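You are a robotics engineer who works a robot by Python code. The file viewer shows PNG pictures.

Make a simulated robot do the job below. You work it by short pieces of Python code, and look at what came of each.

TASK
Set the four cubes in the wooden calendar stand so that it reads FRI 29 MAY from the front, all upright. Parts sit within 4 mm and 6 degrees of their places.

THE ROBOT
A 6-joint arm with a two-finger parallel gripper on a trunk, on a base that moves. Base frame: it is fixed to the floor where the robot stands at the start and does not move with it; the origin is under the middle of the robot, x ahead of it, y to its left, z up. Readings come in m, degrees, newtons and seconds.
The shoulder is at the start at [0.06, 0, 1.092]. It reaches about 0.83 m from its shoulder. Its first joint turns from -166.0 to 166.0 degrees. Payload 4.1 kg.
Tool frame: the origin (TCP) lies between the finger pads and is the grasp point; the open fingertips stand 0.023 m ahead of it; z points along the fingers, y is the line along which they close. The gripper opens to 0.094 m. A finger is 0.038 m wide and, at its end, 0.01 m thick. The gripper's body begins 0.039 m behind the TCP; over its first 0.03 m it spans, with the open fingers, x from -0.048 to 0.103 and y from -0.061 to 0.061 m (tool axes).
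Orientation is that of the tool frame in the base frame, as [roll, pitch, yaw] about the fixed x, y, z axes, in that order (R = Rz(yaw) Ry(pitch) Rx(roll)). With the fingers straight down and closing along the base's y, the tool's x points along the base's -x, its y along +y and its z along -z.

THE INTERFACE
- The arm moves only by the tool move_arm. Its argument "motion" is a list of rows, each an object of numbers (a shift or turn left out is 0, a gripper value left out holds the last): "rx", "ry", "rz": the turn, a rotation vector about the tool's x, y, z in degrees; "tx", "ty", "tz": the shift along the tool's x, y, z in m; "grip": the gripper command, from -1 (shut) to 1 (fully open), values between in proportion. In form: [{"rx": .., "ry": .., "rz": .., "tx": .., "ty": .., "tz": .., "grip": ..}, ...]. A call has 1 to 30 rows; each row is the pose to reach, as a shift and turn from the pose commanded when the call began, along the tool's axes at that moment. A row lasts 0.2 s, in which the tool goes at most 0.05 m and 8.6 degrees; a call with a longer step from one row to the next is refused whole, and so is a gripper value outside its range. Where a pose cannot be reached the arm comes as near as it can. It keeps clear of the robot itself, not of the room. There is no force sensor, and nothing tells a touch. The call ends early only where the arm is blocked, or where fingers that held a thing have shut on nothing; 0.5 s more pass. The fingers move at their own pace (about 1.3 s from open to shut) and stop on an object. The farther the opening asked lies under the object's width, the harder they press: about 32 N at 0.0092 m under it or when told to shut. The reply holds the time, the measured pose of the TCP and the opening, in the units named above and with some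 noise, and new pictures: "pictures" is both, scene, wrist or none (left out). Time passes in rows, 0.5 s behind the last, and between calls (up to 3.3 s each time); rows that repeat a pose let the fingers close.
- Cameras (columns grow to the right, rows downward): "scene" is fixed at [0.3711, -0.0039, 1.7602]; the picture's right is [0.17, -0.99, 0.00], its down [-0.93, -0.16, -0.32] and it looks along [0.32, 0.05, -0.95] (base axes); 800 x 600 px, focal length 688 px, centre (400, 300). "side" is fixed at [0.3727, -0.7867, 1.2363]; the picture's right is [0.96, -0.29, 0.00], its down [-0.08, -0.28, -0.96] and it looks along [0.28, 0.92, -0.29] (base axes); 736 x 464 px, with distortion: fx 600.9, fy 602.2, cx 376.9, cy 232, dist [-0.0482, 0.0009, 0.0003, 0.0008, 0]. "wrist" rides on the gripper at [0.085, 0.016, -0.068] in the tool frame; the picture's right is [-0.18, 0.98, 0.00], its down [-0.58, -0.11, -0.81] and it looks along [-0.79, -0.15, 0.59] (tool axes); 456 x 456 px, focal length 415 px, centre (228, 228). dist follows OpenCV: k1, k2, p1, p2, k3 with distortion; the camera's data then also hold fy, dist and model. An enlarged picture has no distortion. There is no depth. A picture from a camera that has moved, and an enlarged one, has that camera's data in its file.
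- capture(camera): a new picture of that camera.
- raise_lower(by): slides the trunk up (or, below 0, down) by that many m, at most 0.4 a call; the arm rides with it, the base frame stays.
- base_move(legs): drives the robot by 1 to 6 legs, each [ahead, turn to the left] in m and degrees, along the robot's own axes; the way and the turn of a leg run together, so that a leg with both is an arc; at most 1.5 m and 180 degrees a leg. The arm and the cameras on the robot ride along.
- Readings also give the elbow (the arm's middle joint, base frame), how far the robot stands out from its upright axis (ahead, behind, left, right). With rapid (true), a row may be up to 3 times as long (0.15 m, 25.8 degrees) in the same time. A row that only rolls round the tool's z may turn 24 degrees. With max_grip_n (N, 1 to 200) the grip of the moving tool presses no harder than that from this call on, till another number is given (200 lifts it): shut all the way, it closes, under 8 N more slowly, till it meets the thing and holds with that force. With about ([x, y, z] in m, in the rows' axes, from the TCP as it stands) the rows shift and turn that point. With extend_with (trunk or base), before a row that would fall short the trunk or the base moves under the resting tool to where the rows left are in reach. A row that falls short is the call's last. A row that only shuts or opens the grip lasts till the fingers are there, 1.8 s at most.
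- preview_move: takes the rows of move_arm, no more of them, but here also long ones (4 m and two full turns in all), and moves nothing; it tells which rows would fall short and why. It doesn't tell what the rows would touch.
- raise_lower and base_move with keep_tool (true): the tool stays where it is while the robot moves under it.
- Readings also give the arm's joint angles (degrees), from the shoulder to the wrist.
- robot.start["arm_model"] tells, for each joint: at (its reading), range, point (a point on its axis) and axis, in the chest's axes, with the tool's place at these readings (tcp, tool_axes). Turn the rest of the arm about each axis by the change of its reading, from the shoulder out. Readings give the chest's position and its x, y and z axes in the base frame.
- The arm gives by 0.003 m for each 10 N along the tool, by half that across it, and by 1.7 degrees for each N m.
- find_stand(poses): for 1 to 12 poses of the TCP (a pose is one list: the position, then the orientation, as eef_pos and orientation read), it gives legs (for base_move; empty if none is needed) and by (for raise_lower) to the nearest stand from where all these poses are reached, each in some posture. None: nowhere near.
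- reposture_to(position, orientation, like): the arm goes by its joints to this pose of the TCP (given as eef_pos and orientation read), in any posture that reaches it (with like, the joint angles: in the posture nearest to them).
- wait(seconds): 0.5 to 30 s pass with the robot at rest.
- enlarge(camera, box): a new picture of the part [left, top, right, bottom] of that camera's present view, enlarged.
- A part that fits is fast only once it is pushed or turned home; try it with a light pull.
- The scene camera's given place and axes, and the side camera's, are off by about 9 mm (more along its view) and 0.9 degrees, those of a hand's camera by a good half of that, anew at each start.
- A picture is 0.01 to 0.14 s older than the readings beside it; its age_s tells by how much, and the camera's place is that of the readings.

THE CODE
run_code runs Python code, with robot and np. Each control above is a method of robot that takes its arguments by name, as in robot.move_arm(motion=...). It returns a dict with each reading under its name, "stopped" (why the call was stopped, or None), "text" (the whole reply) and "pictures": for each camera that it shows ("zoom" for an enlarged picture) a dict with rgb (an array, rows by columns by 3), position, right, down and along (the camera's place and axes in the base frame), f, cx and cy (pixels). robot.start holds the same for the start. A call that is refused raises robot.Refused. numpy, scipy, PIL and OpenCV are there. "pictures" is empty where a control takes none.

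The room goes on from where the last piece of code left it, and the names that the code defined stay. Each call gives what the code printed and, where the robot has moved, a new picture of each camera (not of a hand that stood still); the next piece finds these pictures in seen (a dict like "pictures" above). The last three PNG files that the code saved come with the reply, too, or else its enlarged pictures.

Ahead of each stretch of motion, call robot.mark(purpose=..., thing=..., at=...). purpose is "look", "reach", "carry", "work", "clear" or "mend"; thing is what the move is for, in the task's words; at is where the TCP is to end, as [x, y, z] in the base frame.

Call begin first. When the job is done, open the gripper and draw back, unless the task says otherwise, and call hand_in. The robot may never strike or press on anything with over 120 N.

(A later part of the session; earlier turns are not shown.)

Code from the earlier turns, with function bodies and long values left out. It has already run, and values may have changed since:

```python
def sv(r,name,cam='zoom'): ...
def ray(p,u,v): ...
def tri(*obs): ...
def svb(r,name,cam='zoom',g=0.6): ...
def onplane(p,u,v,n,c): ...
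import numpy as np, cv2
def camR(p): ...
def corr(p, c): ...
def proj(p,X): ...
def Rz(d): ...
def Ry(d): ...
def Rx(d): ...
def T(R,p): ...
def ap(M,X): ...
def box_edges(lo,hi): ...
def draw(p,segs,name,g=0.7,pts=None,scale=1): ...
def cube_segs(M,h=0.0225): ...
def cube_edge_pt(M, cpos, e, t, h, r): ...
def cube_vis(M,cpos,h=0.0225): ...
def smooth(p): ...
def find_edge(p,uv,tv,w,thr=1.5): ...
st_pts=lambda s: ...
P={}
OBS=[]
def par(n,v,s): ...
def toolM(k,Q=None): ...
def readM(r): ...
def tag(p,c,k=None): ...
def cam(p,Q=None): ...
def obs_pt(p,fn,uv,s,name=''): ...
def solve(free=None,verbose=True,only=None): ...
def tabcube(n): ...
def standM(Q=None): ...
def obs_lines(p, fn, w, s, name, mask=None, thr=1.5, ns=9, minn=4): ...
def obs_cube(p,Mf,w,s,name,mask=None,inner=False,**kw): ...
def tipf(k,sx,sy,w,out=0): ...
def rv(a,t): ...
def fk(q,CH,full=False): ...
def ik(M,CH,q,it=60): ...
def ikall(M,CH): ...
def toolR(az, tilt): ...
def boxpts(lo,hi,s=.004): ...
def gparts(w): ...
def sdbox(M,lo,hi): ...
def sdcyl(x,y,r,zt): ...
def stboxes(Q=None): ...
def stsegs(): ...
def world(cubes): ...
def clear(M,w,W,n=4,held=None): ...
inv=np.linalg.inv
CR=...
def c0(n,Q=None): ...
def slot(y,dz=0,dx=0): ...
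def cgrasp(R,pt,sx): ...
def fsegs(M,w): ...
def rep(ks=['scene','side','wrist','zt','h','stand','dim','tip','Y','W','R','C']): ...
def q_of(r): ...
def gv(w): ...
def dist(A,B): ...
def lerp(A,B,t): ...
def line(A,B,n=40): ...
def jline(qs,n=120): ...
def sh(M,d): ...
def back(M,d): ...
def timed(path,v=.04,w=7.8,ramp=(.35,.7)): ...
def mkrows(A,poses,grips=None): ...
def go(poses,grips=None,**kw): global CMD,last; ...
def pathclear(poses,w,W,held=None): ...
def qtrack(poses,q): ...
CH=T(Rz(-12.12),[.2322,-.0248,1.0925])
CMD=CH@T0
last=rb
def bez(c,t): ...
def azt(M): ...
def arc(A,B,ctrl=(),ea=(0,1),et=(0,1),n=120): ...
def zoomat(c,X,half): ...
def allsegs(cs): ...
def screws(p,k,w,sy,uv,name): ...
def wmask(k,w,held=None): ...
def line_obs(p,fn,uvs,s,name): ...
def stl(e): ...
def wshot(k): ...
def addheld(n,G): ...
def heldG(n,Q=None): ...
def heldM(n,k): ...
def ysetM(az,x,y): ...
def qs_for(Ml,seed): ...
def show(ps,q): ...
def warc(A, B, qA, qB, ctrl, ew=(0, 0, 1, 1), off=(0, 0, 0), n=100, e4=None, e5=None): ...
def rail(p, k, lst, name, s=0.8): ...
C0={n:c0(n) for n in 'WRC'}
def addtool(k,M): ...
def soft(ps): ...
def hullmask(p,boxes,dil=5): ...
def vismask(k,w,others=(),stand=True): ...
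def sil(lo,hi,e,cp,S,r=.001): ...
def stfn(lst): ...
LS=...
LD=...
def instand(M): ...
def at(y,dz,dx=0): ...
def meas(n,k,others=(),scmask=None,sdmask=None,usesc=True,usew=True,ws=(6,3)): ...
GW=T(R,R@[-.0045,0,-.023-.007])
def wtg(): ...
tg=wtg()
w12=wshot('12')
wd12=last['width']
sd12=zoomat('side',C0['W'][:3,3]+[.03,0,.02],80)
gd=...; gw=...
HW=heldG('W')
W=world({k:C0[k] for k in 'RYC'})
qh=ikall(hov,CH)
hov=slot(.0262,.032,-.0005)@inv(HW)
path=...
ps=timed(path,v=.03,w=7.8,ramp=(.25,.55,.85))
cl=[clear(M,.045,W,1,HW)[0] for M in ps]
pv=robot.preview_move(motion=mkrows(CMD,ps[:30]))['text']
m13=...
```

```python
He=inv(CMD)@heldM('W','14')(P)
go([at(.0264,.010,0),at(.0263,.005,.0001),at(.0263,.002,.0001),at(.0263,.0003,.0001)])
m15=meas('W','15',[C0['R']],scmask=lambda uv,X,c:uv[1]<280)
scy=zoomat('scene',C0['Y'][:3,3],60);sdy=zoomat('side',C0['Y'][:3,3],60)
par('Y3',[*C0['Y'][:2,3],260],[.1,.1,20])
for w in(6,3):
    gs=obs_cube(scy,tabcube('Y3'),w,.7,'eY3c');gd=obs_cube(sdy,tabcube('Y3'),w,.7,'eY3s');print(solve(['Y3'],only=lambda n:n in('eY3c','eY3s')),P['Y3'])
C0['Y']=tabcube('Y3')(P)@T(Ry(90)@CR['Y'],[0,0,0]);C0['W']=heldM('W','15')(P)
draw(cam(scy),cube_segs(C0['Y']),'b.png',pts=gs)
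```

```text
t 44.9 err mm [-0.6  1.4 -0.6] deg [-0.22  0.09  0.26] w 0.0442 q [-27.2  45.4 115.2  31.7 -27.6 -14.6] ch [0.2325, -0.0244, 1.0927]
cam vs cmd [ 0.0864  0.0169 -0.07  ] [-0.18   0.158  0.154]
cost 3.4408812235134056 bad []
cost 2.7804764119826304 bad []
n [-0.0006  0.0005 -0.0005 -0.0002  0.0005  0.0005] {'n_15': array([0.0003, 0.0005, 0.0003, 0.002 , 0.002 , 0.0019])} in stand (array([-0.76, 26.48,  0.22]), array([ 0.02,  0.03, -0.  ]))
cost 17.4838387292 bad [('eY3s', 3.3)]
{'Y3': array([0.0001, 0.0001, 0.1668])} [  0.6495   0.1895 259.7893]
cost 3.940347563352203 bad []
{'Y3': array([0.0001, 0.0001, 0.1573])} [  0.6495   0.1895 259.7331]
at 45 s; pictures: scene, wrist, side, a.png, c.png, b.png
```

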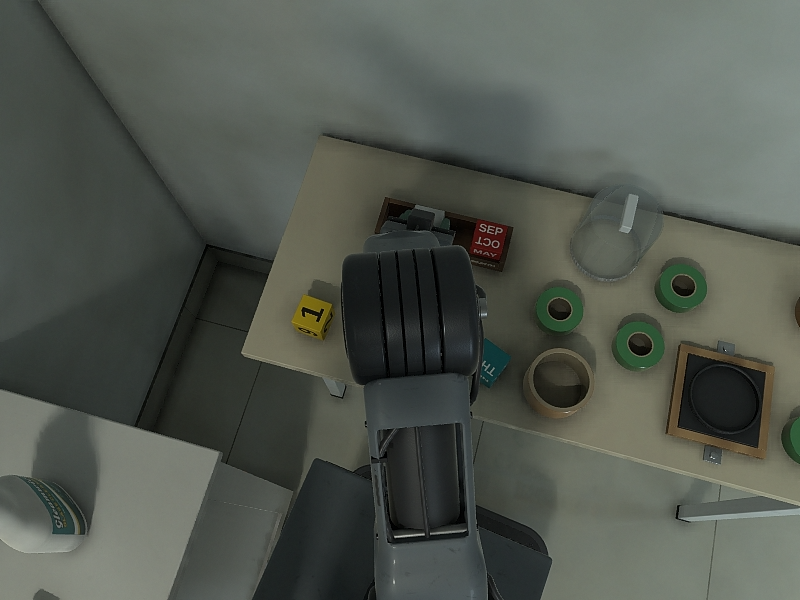

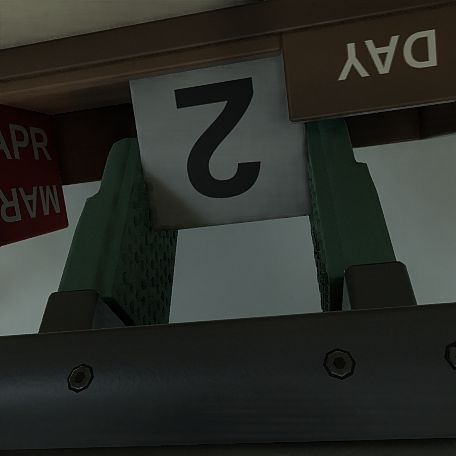

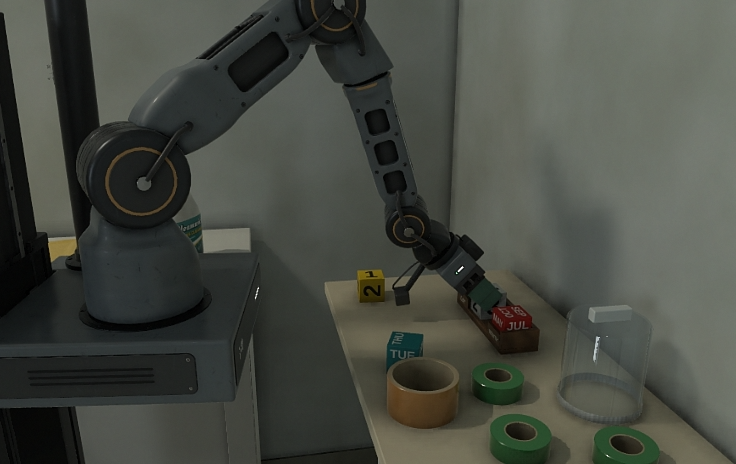

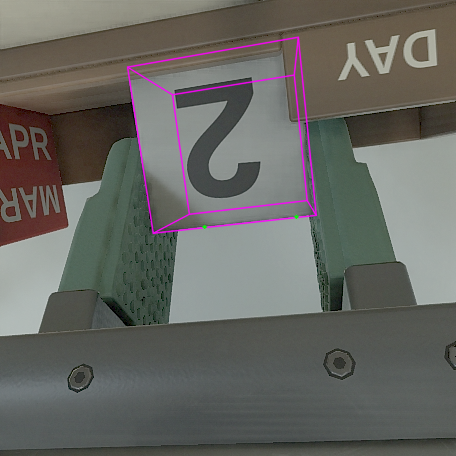

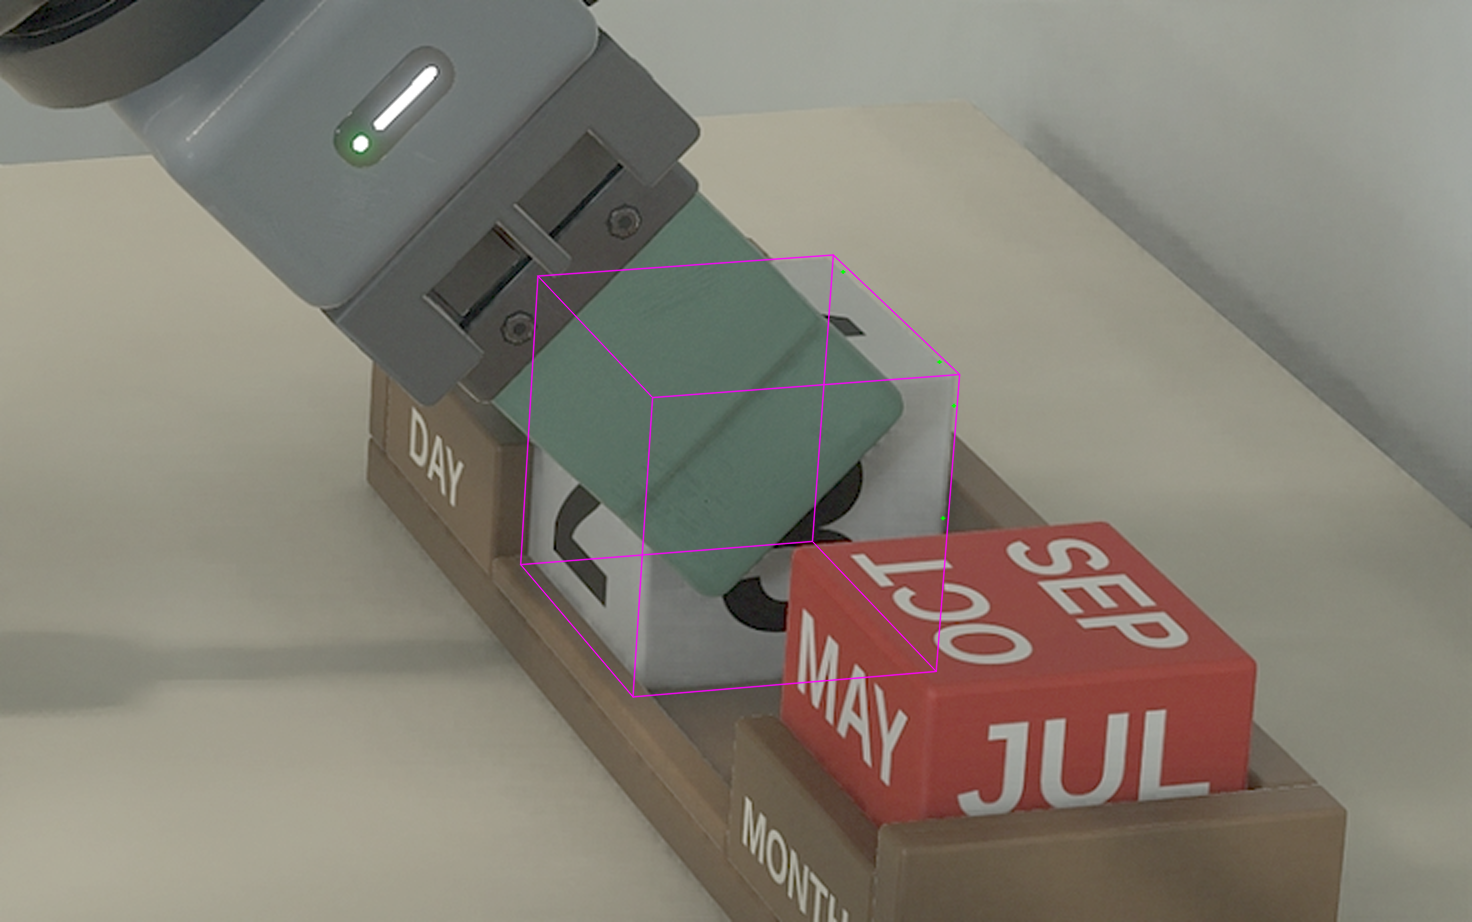

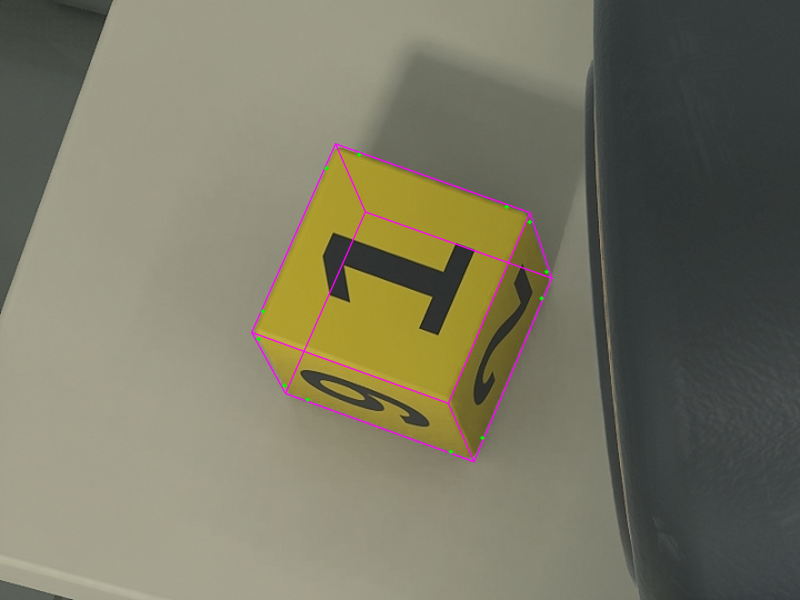

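```python
GY2=cgrasp(toolR(270,35),[0,-.012,.0225-.0135],1);W=world(C0)
tg=C0['Y']@GY2;pre=sh(tg,[0,0,.04])
print(clear(tg,.066,W),clear(slot(-.0232)@GY2,.044,world({k:C0[k] for k in 'WRC'}),8),clear(CMD,.053,W))
qY=ikall(pre,CH);print(qY)
path=warc(CMD,pre,q_of(last),[-58,66,66,-26,98,-24],[(0,[-.02,.002,.06]),(0,[-.035,.003,.11]),(1,[.0,-.02,.08]),(1,[0,0,.03])],ew=(0,0,0,.3,.9,1,1))
ps=timed(path,v=.035,w=7.8,ramp=(.3,.6));show(ps,q_of(last));print([clear(M,.053,W,1)[0] for M in ps]);print([clear(M,.053,W,1)[0] for M in path[:20:2]])
print(robot.preview_move(motion=mkrows(CMD,ps[:29]+[tg]))['text'])
```

```text
[(3.4, 'fing', 'table'), (10.5, 'fing', 'Y'), (21.8, 'box', 'table'), (31.5, 'rail', 'table')] [(-0.1, 'fing', 'R'), (3.6, 'fing', 'back'), (11.4, 'fing', 'W'), (14.4, 'fing', 'mon'), (26.8, 'cam', 'jar'), (28.0, 'fing', 'lip'), (31.5, 'fing', 'floor'), (31.8, 'rail', 'R')] [(2.9, 'fing', 'W'), (3.3, 'fing', 'day'), (16.3, 'fing', 'lip'), (17.7, 'fing', 'floor')]
[array([-58.2826,  66.2674,  68.4491, -27.025 ,  94.6831, -23.2166]), array([-58.275 ,  66.2697,  68.4465, 152.973 , -94.6814, 156.7788])]
[[-27  44 117  31 -28 -14   0 793  53 865]
 [-27  40 119  31 -27 -14   0 786  55 884]
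 [-28  33 123  28 -21 -15   0 770  66 912]
 [-28  29 124  24 -13 -15   0 755  80 925]
 [-29  27 123  21  -5 -16   0 744  93 931]
 [-30  26 122  17   3 -16   0 734 105 935]
 [-31  26 120  13  11 -17   0 725 117 937]
 [-32  27 117  10  18 -17   0 717 128 937]
 [-34  28 114   6  25 -18   0 710 138 937]
 [-36  29 111   3  32 -19   0 703 148 936]
 [-38  31 107   0  39 -19   0 697 157 934]
 [-40  34 104  -3  45 -20   0 691 166 932]
 [-42  36 100  -7  52 -20   0 685 174 929]
 [-45  39  96 -10  58 -20   0 680 183 926]
 [-47  43  92 -13  65 -21   0 675 191 922]
 [-50  46  88 -16  71 -21   0 670 199 917]
 [-52  50  84 -19  77 -22   0 666 207 912]
 [-55  55  79 -22  84 -22   0 661 214 904]
 [-57  60  74 -25  90 -23   0 658 222 894]
 [-58  64  70 -27  94 -23   0 656 226 882]
 [-58  66  68 -27  95 -23   0 656 227 872]]
[(3.0, 'fing', 'W'), (4.1, 'fing', 'W'), (33.2, 'fing', 'W'), (51.9, 'fing', 'W'), (63.8, 'fing', 'W'), (71.6, 'fing', 'W'), (74.8, 'fing', 'Y'), (69.2, 'fing', 'Y'), (66.1, 'fing', 'Y'), (65.2, 'fing', 'Y'), (65.0, 'fing', 'Y'), (62.3, 'fing', 'Y'), (57.8, 'fing', 'Y'), (53.0, 'fing', 'Y'), (48.0, 'fing', 'Y'), (42.7, 'fing', 'Y'), (36.8, 'fing', 'Y'), (29.8, 'fing', 'Y'), (20.5, 'fing', 'Y'), (12.1, 'fing', 'Y'), (7.1, 'fing', 'Y')]
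[(2.9, 'fing', 'W'), (3.0, 'fing', 'W'), (3.1, 'fing', 'W'), (3.4, 'fing', 'W'), (3.9, 'fing', 'W'), (4.0, 'fing', 'W'), (7.9, 'fing', 'W'), (13.1, 'fing', 'W'), (18.5, 'fing', 'W'), (23.7, 'fing', 'W')]
every row is in reach
at 45 s; pictures: scene, wrist, side
```

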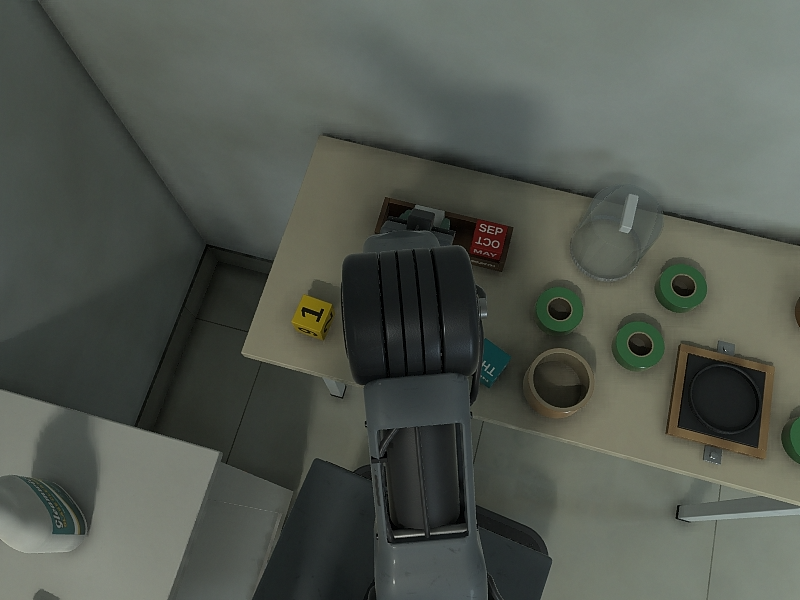

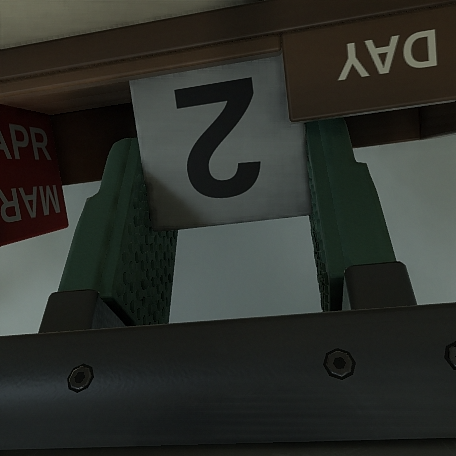

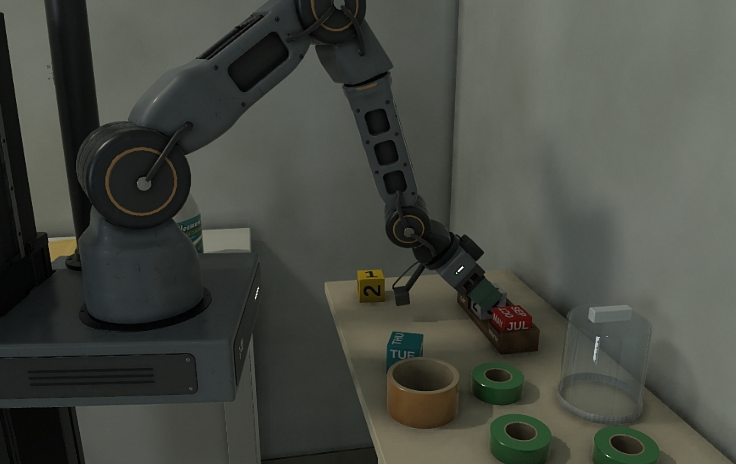

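```python
robot.mark(purpose='clear',thing='white number cube (2)',at=CMD[:3,3].round(3).tolist())
go([CMD],{0:gv(.054)})
assert last['width']>.05
robot.mark(purpose='reach',thing='yellow number cube (9)',at=tg[:3,3].round(3).tolist())
ps=timed(path,v=.035,w=7.8,ramp=(.25,.45,.75))
go(soft(ps),{6:gv(.066)})
w16=wshot('16');wd16=last['width']
for w in(8,3):
    gw=obs_cube(w16,tabcube('Y3'),w,.6,'eY16',wmask('16',wd16));print(solve(['n_16'],only=lambda n:n=='eY16'),P['n_16'])
draw(cam(w16),allsegs(C0.values()),'a.png',scale=2,pts=gw)
sc16=zoomat('scene',slot(0)[:3,3],80);sd16=zoomat('side',slot(0)[:3,3],62)
def stcube(n): return lambda Q:standM(Q)@T(Rz(Q[n][2]),[Q[n][0],Q[n][1],Q['dim'][6]+Q['h'][0]])
par('sW',[0,.0265,0],[.001,.005,1]);par('sR',[0,-.067,0],[.001,.005,1]);ga=[];gb=[]
for n,o in(('sW','R'),('sR','W')):
    for w in(5,3):
        a=obs_cube(sc16,stcube(n),w,.7,n+'c',vismask(None,0,[C0[o]]));b=obs_cube(sd16,stcube(n),w,.7,n+'s',vismask(None,0,[C0[o]]));s=solve([n],only=lambda m:m in(n+'c',n+'s'))
    ga+=a;gb+=b;print(n,P[n],s);C0[n[1]]=stcube(n)(P)
draw(cam(sc16),allsegs(C0.values()),'b.png',pts=ga);draw(cam(sd16),allsegs(C0.values()),'c.png',pts=gb)
```

```text
t 45.9 err mm [-0.5  1.2 -0.6] deg [0.22 0.25 0.19] w 0.0542 q [-27.   45.4 115.3  30.8 -27.3 -13.6] ch [0.2325, -0.0244, 1.0927]
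t 50.9 err mm [-0.  -0.2 -1.3] deg [-0.12 -0.09 -0.17] w 0.0663 q [-58.3  66.3  68.4 -27.   94.8 -23. ] ch [0.2325, -0.0242, 1.0927]
cam vs cmd [ 0.085   0.0162 -0.0702] [-0.1662 -0.1136 -0.2101]
cost 2.2265201963871277 bad []
{'n_16': array([0.0001, 0.0002, 0.0004, 0.002 , 0.0019, 0.0019])} [ 0.0002  0.0003 -0.      0.0001  0.0004 -0.0004]
cost 2.7717595973308873 bad []
{'n_16': array([0.0001, 0.0002, 0.0004, 0.0019, 0.0019, 0.0019])} [ 0.0002  0.0002 -0.0002 -0.0002  0.0003 -0.0003]
cost 2.920078143096785 bad []
cost 3.0869736055196664 bad []
sW [-0.0007  0.0265  0.2755] {'sW': array([0.0001, 0.0001, 0.2082])}
cost 4.206067833630943 bad []
cost 6.204761529910364 bad []
sR [-0.0004 -0.0674  0.4489] {'sR': array([0.0001, 0.0001, 0.2291])}
at 51 s; pictures: scene, wrist, side, a.png, b.png, c.png
```

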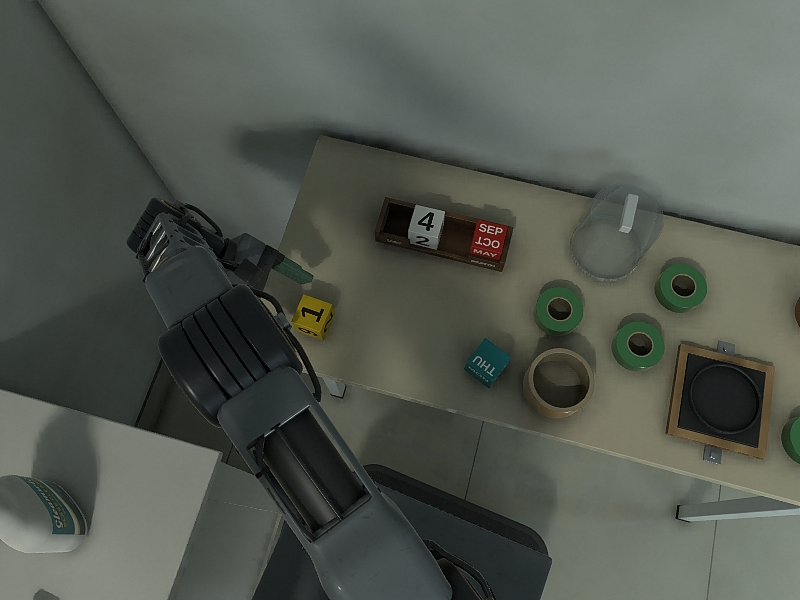

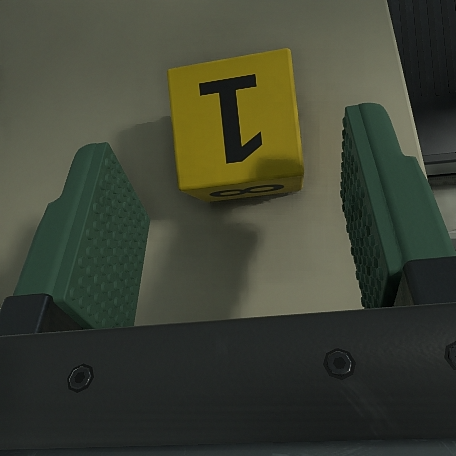

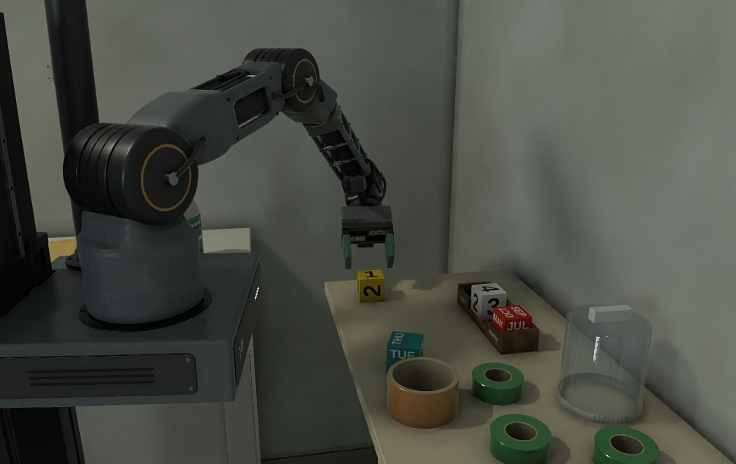

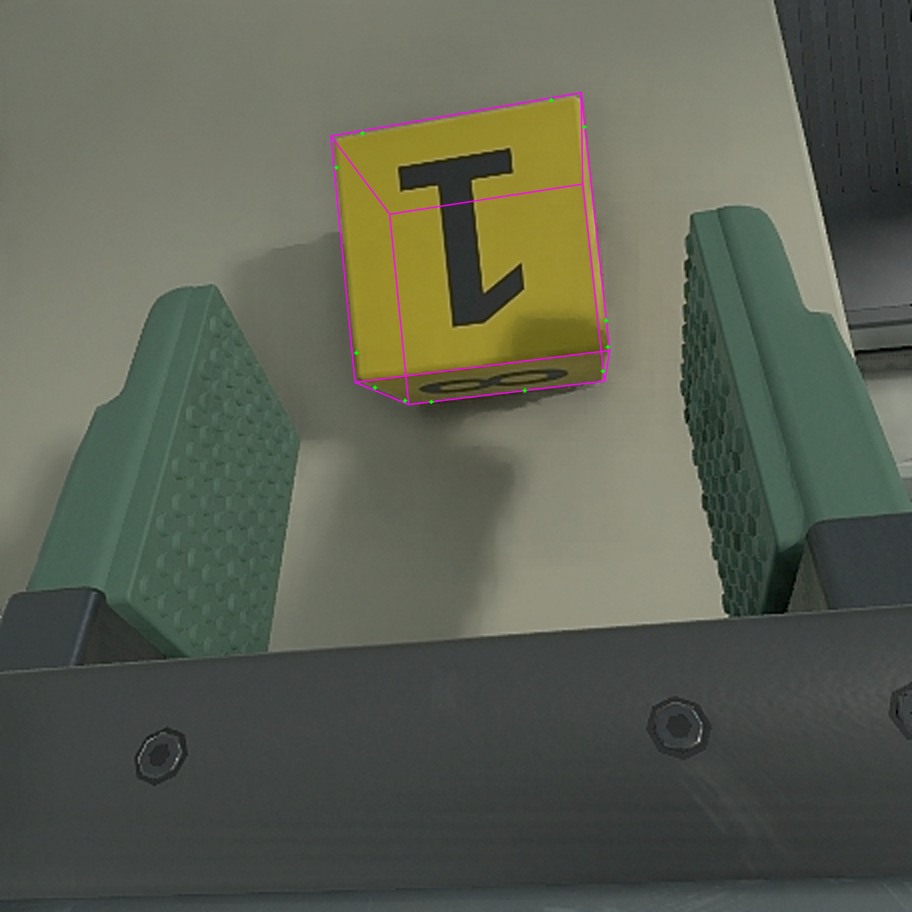

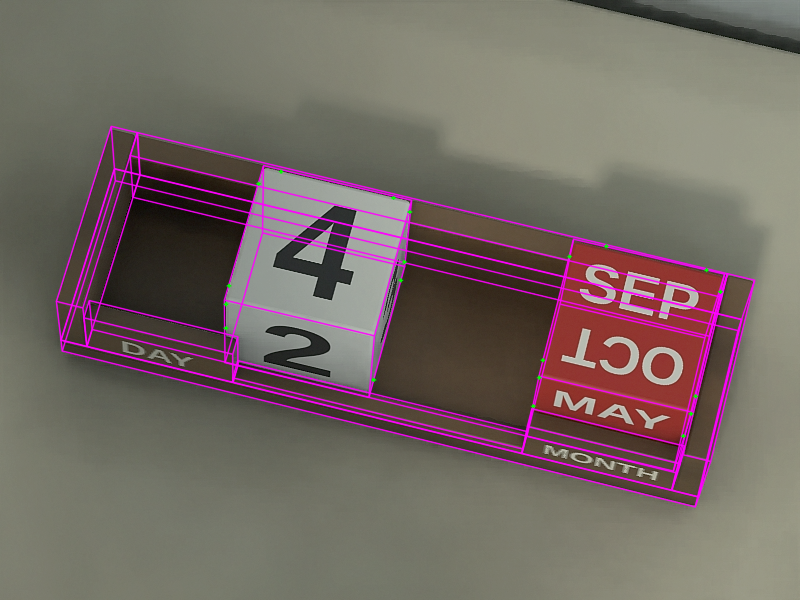

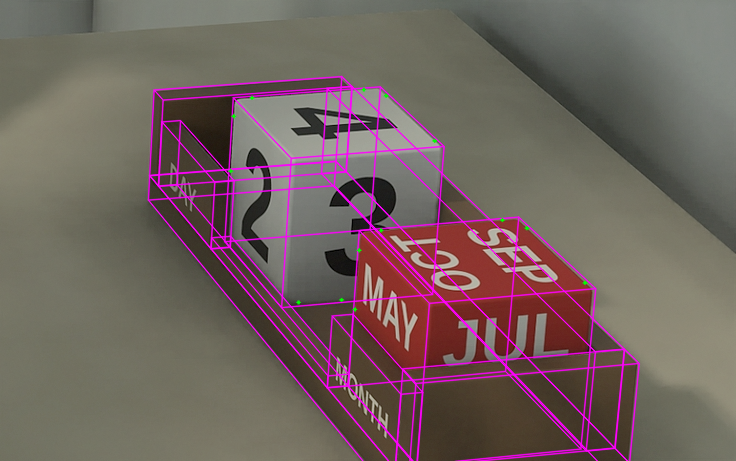

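```python
def fitstand(sc,sd,mask=None,apply=False):
    old=P['stand'].copy();vm=vismask(None,0,[C0[k] for k in C0],stand=False);mk=lambda *a:vm(*a) and (mask is None or mask(*a))
    a=obs_lines(sc,stfn(LS),4,.6,'nowS',mk,thr=1);b=obs_lines(sd,stfn(LD),4,.6,'nowD',mk,thr=1)
    solve(['stand'],only=lambda n:n.startswith('now'));print('stand moved',(P['stand']-old)*[1e3,1e3,1],len(a),len(b))
    OBS[:]=[o for o in OBS if not o[0].startswith('now')]
    if not apply:P['stand']=old
fitstand(sc16,sd16)
tg=C0['Y']@GY2;ps=soft(timed(line(CMD,tg),v=.015));go(ps+[tg],{len(ps):-1})
w17=wshot('17');wd17=last['width'];addheld('Y',inv(GY2))
sd17=zoomat('side',C0['Y'][:3,3]+[0,0,.02],62)
for w in (7,3):
    gw=obs_cube(w17,heldM('Y','17'),w,.8,'hY17',wmask('17',wd17));gd=obs_cube(sd17,heldM('Y','17'),w,.8,'hY17s',vismask('17',wd17)); print(solve(['gY','n_17'],only=lambda n:n.startswith('hY17')),P['gY'],P['n_17'])
draw(cam(w17),allsegs([heldM('Y','17')(P)]),'a.png',scale=2,pts=gw)
HY=heldG('Y');W=world({k:C0[k] for k in 'RWC'})
hov=slot(-.0204,.05)@inv(HY);qh=ikall(hov,CH);print(qh)
path=arc(CMD,hov,[CMD[:3,3]+[0,0,.09],CMD[:3,3]+[.03,-.06,.12],hov[:3,3]+[-.01,.02,.05],hov[:3,3]+[0,0,.035]],ea=(0,0,.5,1,1),et=(0,0,.7,1,1))
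ps=timed(path,v=.035,w=7.8,ramp=(.25,.55,.85));show(ps,q_of(last));cl=[clear(M,.045,W,1,HY)[0] for M in ps];print(cl)
print(robot.preview_move(motion=mkrows(CMD,ps[:30]))['text'])
```

```text
cost 8.5276835595863 bad []
stand moved [-0.1641  0.0672  0.1542] 14 14
t 53.2 err mm [-1.  -0.6 -0.1] deg [-0.21 -0.02 -0.15] w 0.0437 q [-58.3  72.1  64.6 -26.9  93.1 -22.1] ch [0.2325, -0.0243, 1.0927]
cam vs cmd [ 0.0856  0.0173 -0.0693] [-0.2492 -0.0239 -0.1806]
cost 1.7473747389460548 bad []
{'gY': array([0.0004, 0.0001, 0.0004, 0.0045, 0.0095, 0.0048]), 'n_17': array([0.0003, 0.0006, 0.0005, 0.002 , 0.002 , 0.0019])} [-0.0002 -0.0001  0.0002  0.0029 -0.0039  0.0011] [-0.0001  0.     -0.      0.0001 -0.0001  0.0002]
cost 0.4814687379415195 bad []
{'gY': array([0.0003, 0.0001, 0.0003, 0.0044, 0.0094, 0.0047]), 'n_17': array([0.0003, 0.0006, 0.0005, 0.002 , 0.002 , 0.0019])} [ 0.     -0.0001  0.0004  0.0046 -0.0044 -0.0004] [-0.0001  0.0001  0.      0.0001 -0.0001 -0.    ]
[array([  -4.6637,   46.9286,   88.3873, -136.3891,  -55.6291,   58.7249]), array([  -4.6658,   46.9275,   88.3772,   43.6046,   55.6354, -121.2642])]
[[ -58   71   66  -27   93  -22    0  656  227  840]
 [ -58   67   69  -27   92  -23    0  657  225  858]
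 [ -56   60   75  -26   88  -24    0  663  215  884]
 [ -53   53   82  -25   80  -27    0  673  199  904]
 [ -50   47   88  -24   73  -30    0  684  182  918]
 [ -46   43   92  -21   66  -35    0  696  163  929]
 [ -41   39   96  -18   59  -41    0  709  144  937]
 [ -36   36   98  -13   53  -49    0  722  124  943]
 [ -31   34   99   -6   49  -59    0  736  103  948]
 [ -26   34  100    3   46  -71    0  751   82  951]
 [ -20   34   99   14   45  -84    0  765   61  953]
 [ -15   36   97   24   47  -97    0  780   40  952]
 [ -10   39   94   33   51 -108    0  794   20  949]
 [  -7   43   91   39   54 -116    0  804    4  941]
 [  -5   46   89   43   56 -120    0  809   -3  928]
 [  -5   47   88   44   56 -121    0  810   -3  919]]
[(7.7, 'held', 'table'), (24.3, 'held', 'table'), (45.0, 'held', 'table'), (58.7, 'held', 'table'), (66.3, 'held', 'table'), (71.1, 'held', 'table'), (74.6, 'held', 'table'), (61.1, 'held', 'W'), (46.2, 'held', 'W'), (35.4, 'held', 'W'), (30.7, 'held', 'W'), (31.2, 'held', 'W'), (30.1, 'held', 'W'), (24.9, 'held', 'W'), (13.1, 'held', 'W'), (5.3, 'held', 'R')]
every row is in reach
at 53 s; pictures: scene, wrist, side, a.png
```

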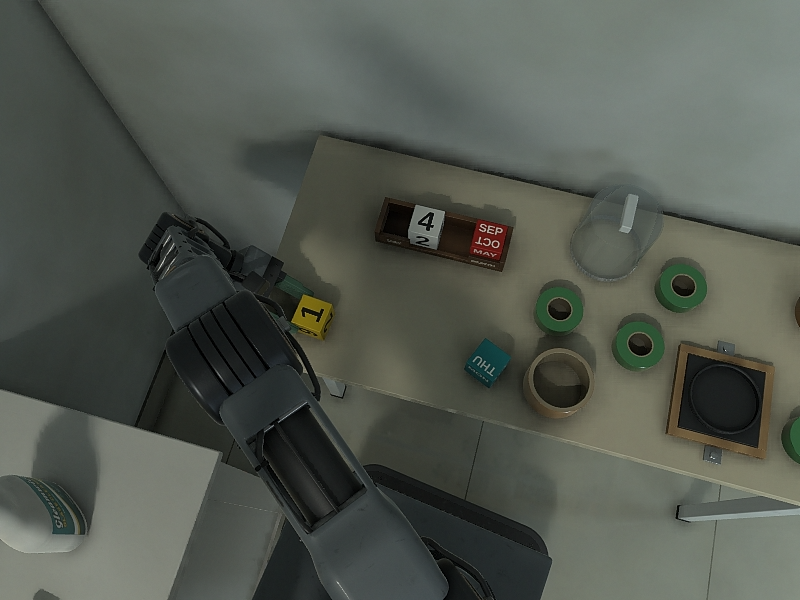

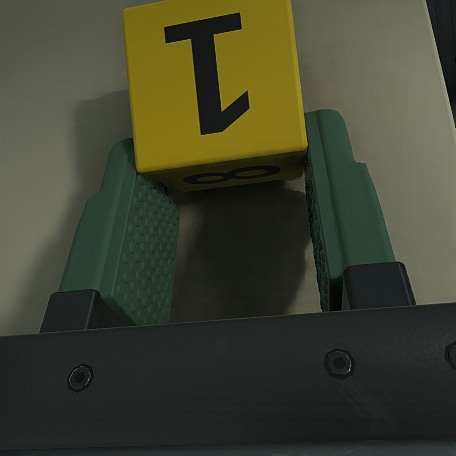

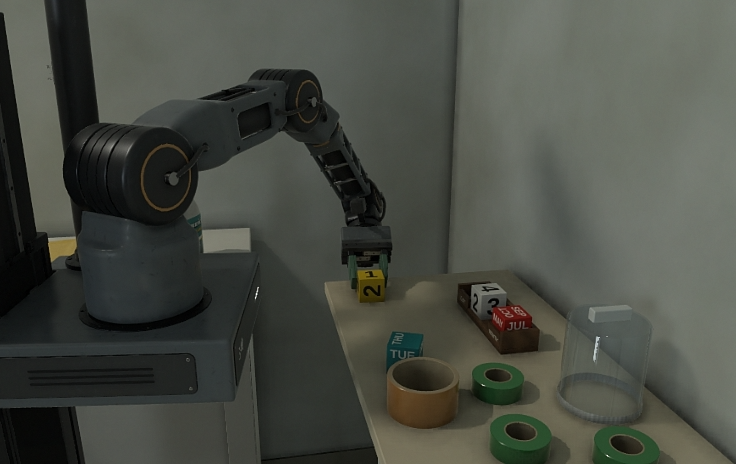

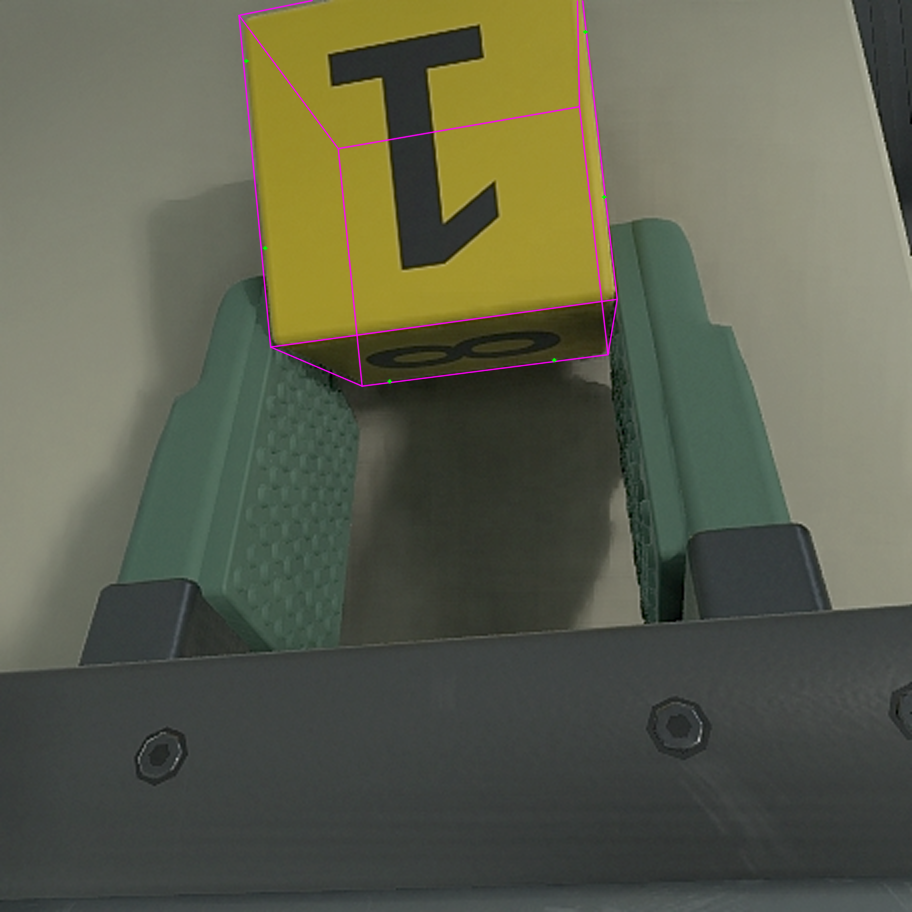

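```python
robot.mark(purpose='carry',thing='yellow number cube (9)',at=(slot(-.0232)@inv(HY))[:3,3].round(3).tolist())
ps=timed(path,v=.03,w=7,ramp=(.25,.55,.85))
go(soft(ps)); m18=meas('Y','18',[C0['R'],C0['W']],usesc=False)
draw(cam(m18[0]),allsegs([heldM('Y','18')(P),C0['R'],C0['W']]),'a.png',scale=2,g=.5)
```

```text
t 57.1 err mm [-1.3  0.2 -1.9] deg [-0.14  0.11 -0.1 ] w 0.0437 q [  -4.7   46.8   88.5   43.4   55.5 -121. ] ch [0.2326, -0.0245, 1.0927]
cam vs cmd [ 0.0842  0.0182 -0.0691] [-0.1547  0.201  -0.1286]
cost 0.7089278160208935 bad []
cost 1.1431887942523513 bad []
n [-0.0003  0.0002 -0.0003 -0.0004 -0.0001  0.0001] {'n_18': array([0.0003, 0.0005, 0.0003, 0.0019, 0.0019, 0.0019])} in stand (array([ -0.34, -20.27,  49.71]), array([-0.02, -0.01,  0.01]))
at 57 s; pictures: scene, wrist, side, b.png, c.png, a.png
```

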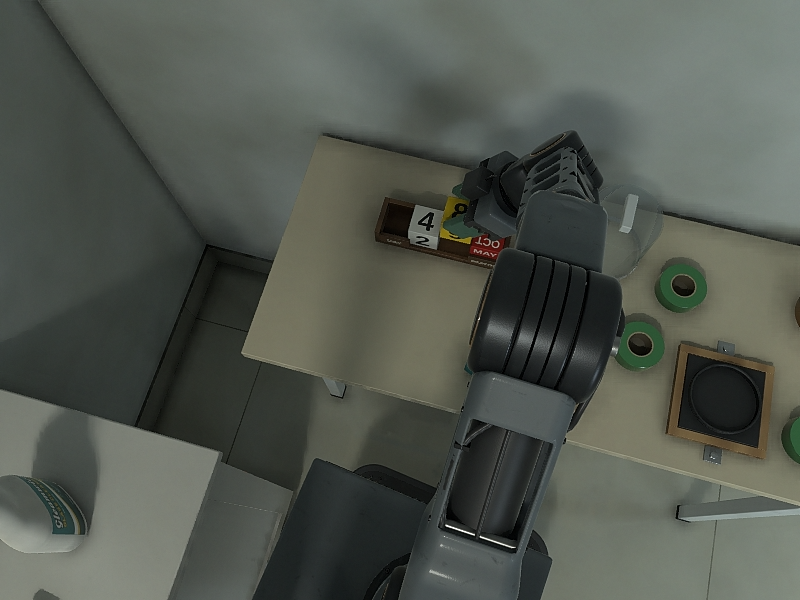

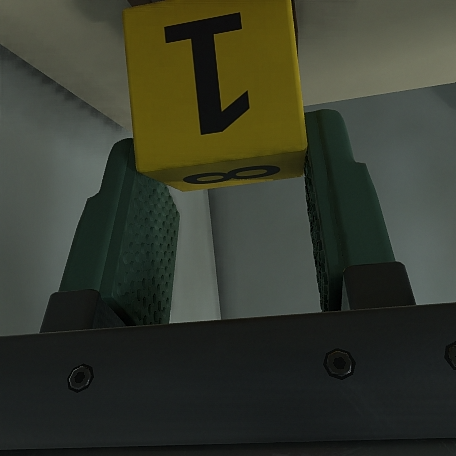

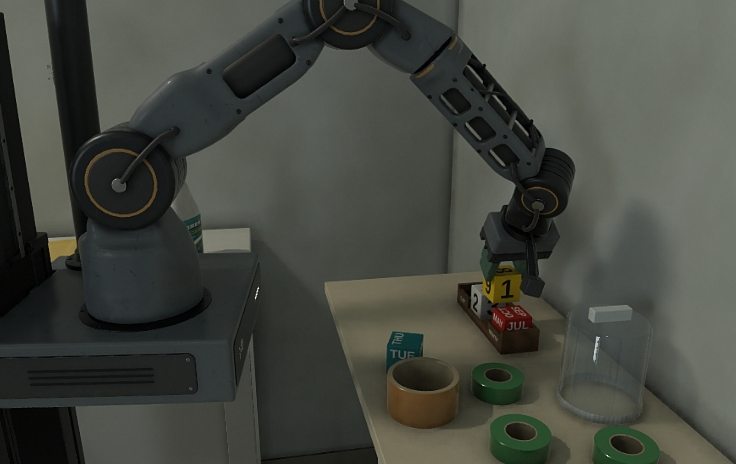

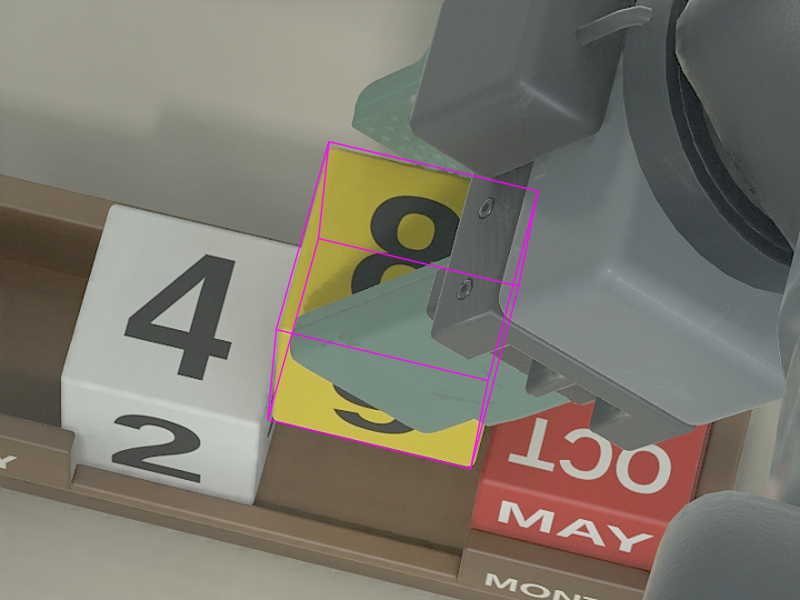

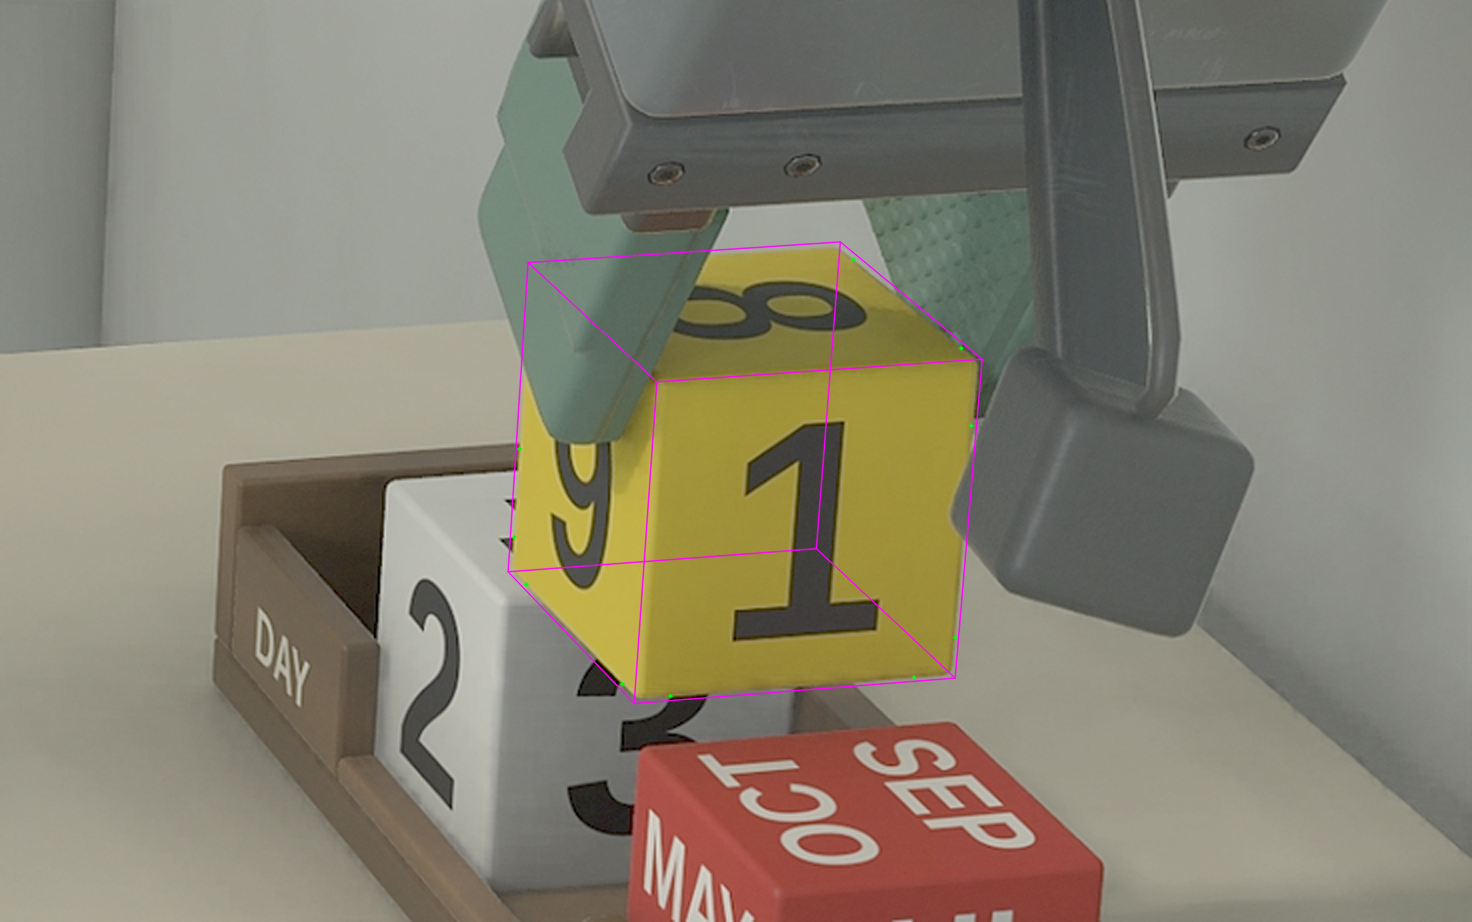

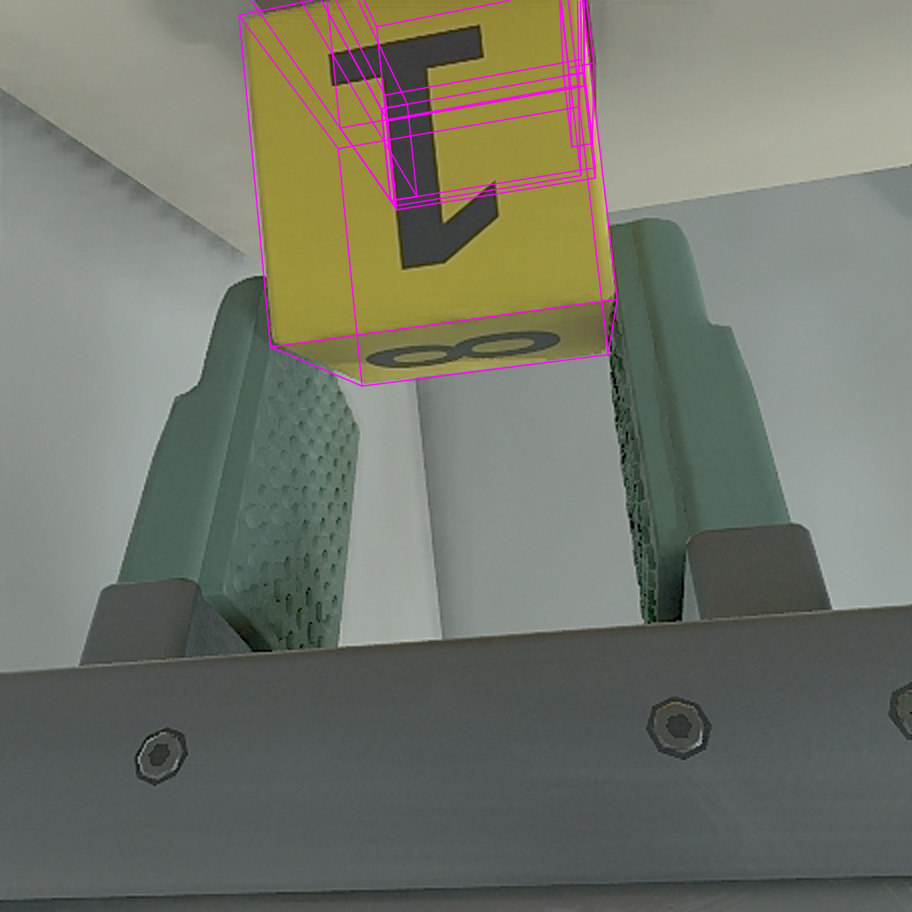

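```python
obs_cube(m18[1],heldM('Y','18'),4,.7,'m18c',vismask('18',last['width'],[C0['R'],C0['W']]))
print(solve(['n_18','gY'],only=lambda n:n[:3]=='m18' or n[:4]=='hY17'));e=instand(heldM('Y','18')(P));print(e)
assert abs(e[0][1]+20.4)<1.5
He=inv(CMD)@heldM('Y','18')(P)
go([at(-.0204,.046,-.0008),at(-.0204,.040,-.0013),at(-.0204,.032,-.0014),at(-.0204,.024,-.0012),at(-.0204,.015,-.0006),at(-.0204,.009,-.0003),at(-.0204,.007,-.0002)])
m19=meas('Y','19',[C0['R'],C0['W']],sdmask=lambda uv,X,c:True)
```

```text
cost 2.7578304949405186 bad []
{'n_18': array([0.0002, 0.0002, 0.0002, 0.0019, 0.0019, 0.0019]), 'gY': array([0.0002, 0.0001, 0.0001, 0.003 , 0.0042, 0.0031])}
(array([ -0.61, -20.8 ,  49.9 ]), array([-0.36,  0.05,  0.04]))
t 58.9 err mm [-1.1 -0.6 -0.4] deg [-0.02 -0.17 -0.09] w 0.0437 q [  -4.6   52.2   87.4   46.3   52.6 -125.5] ch [0.2325, -0.0244, 1.0927]
cam vs cmd [ 0.0857  0.0167 -0.0691] [-0.0153 -0.0232 -0.1419]
cost 1.82811709008412 bad []
cost 1.9297582789319419 bad []
n [-0.0002  0.     -0.0002  0.0003 -0.0001  0.0005] {'n_19': array([0.0002, 0.0001, 0.0002, 0.0018, 0.002 , 0.0018])} in stand (array([  0.22, -20.  ,   6.92]), array([ 0.04, -0.01,  0.02]))
at 59 s; pictures: scene, wrist, side, a.png, b.png, c.png
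```

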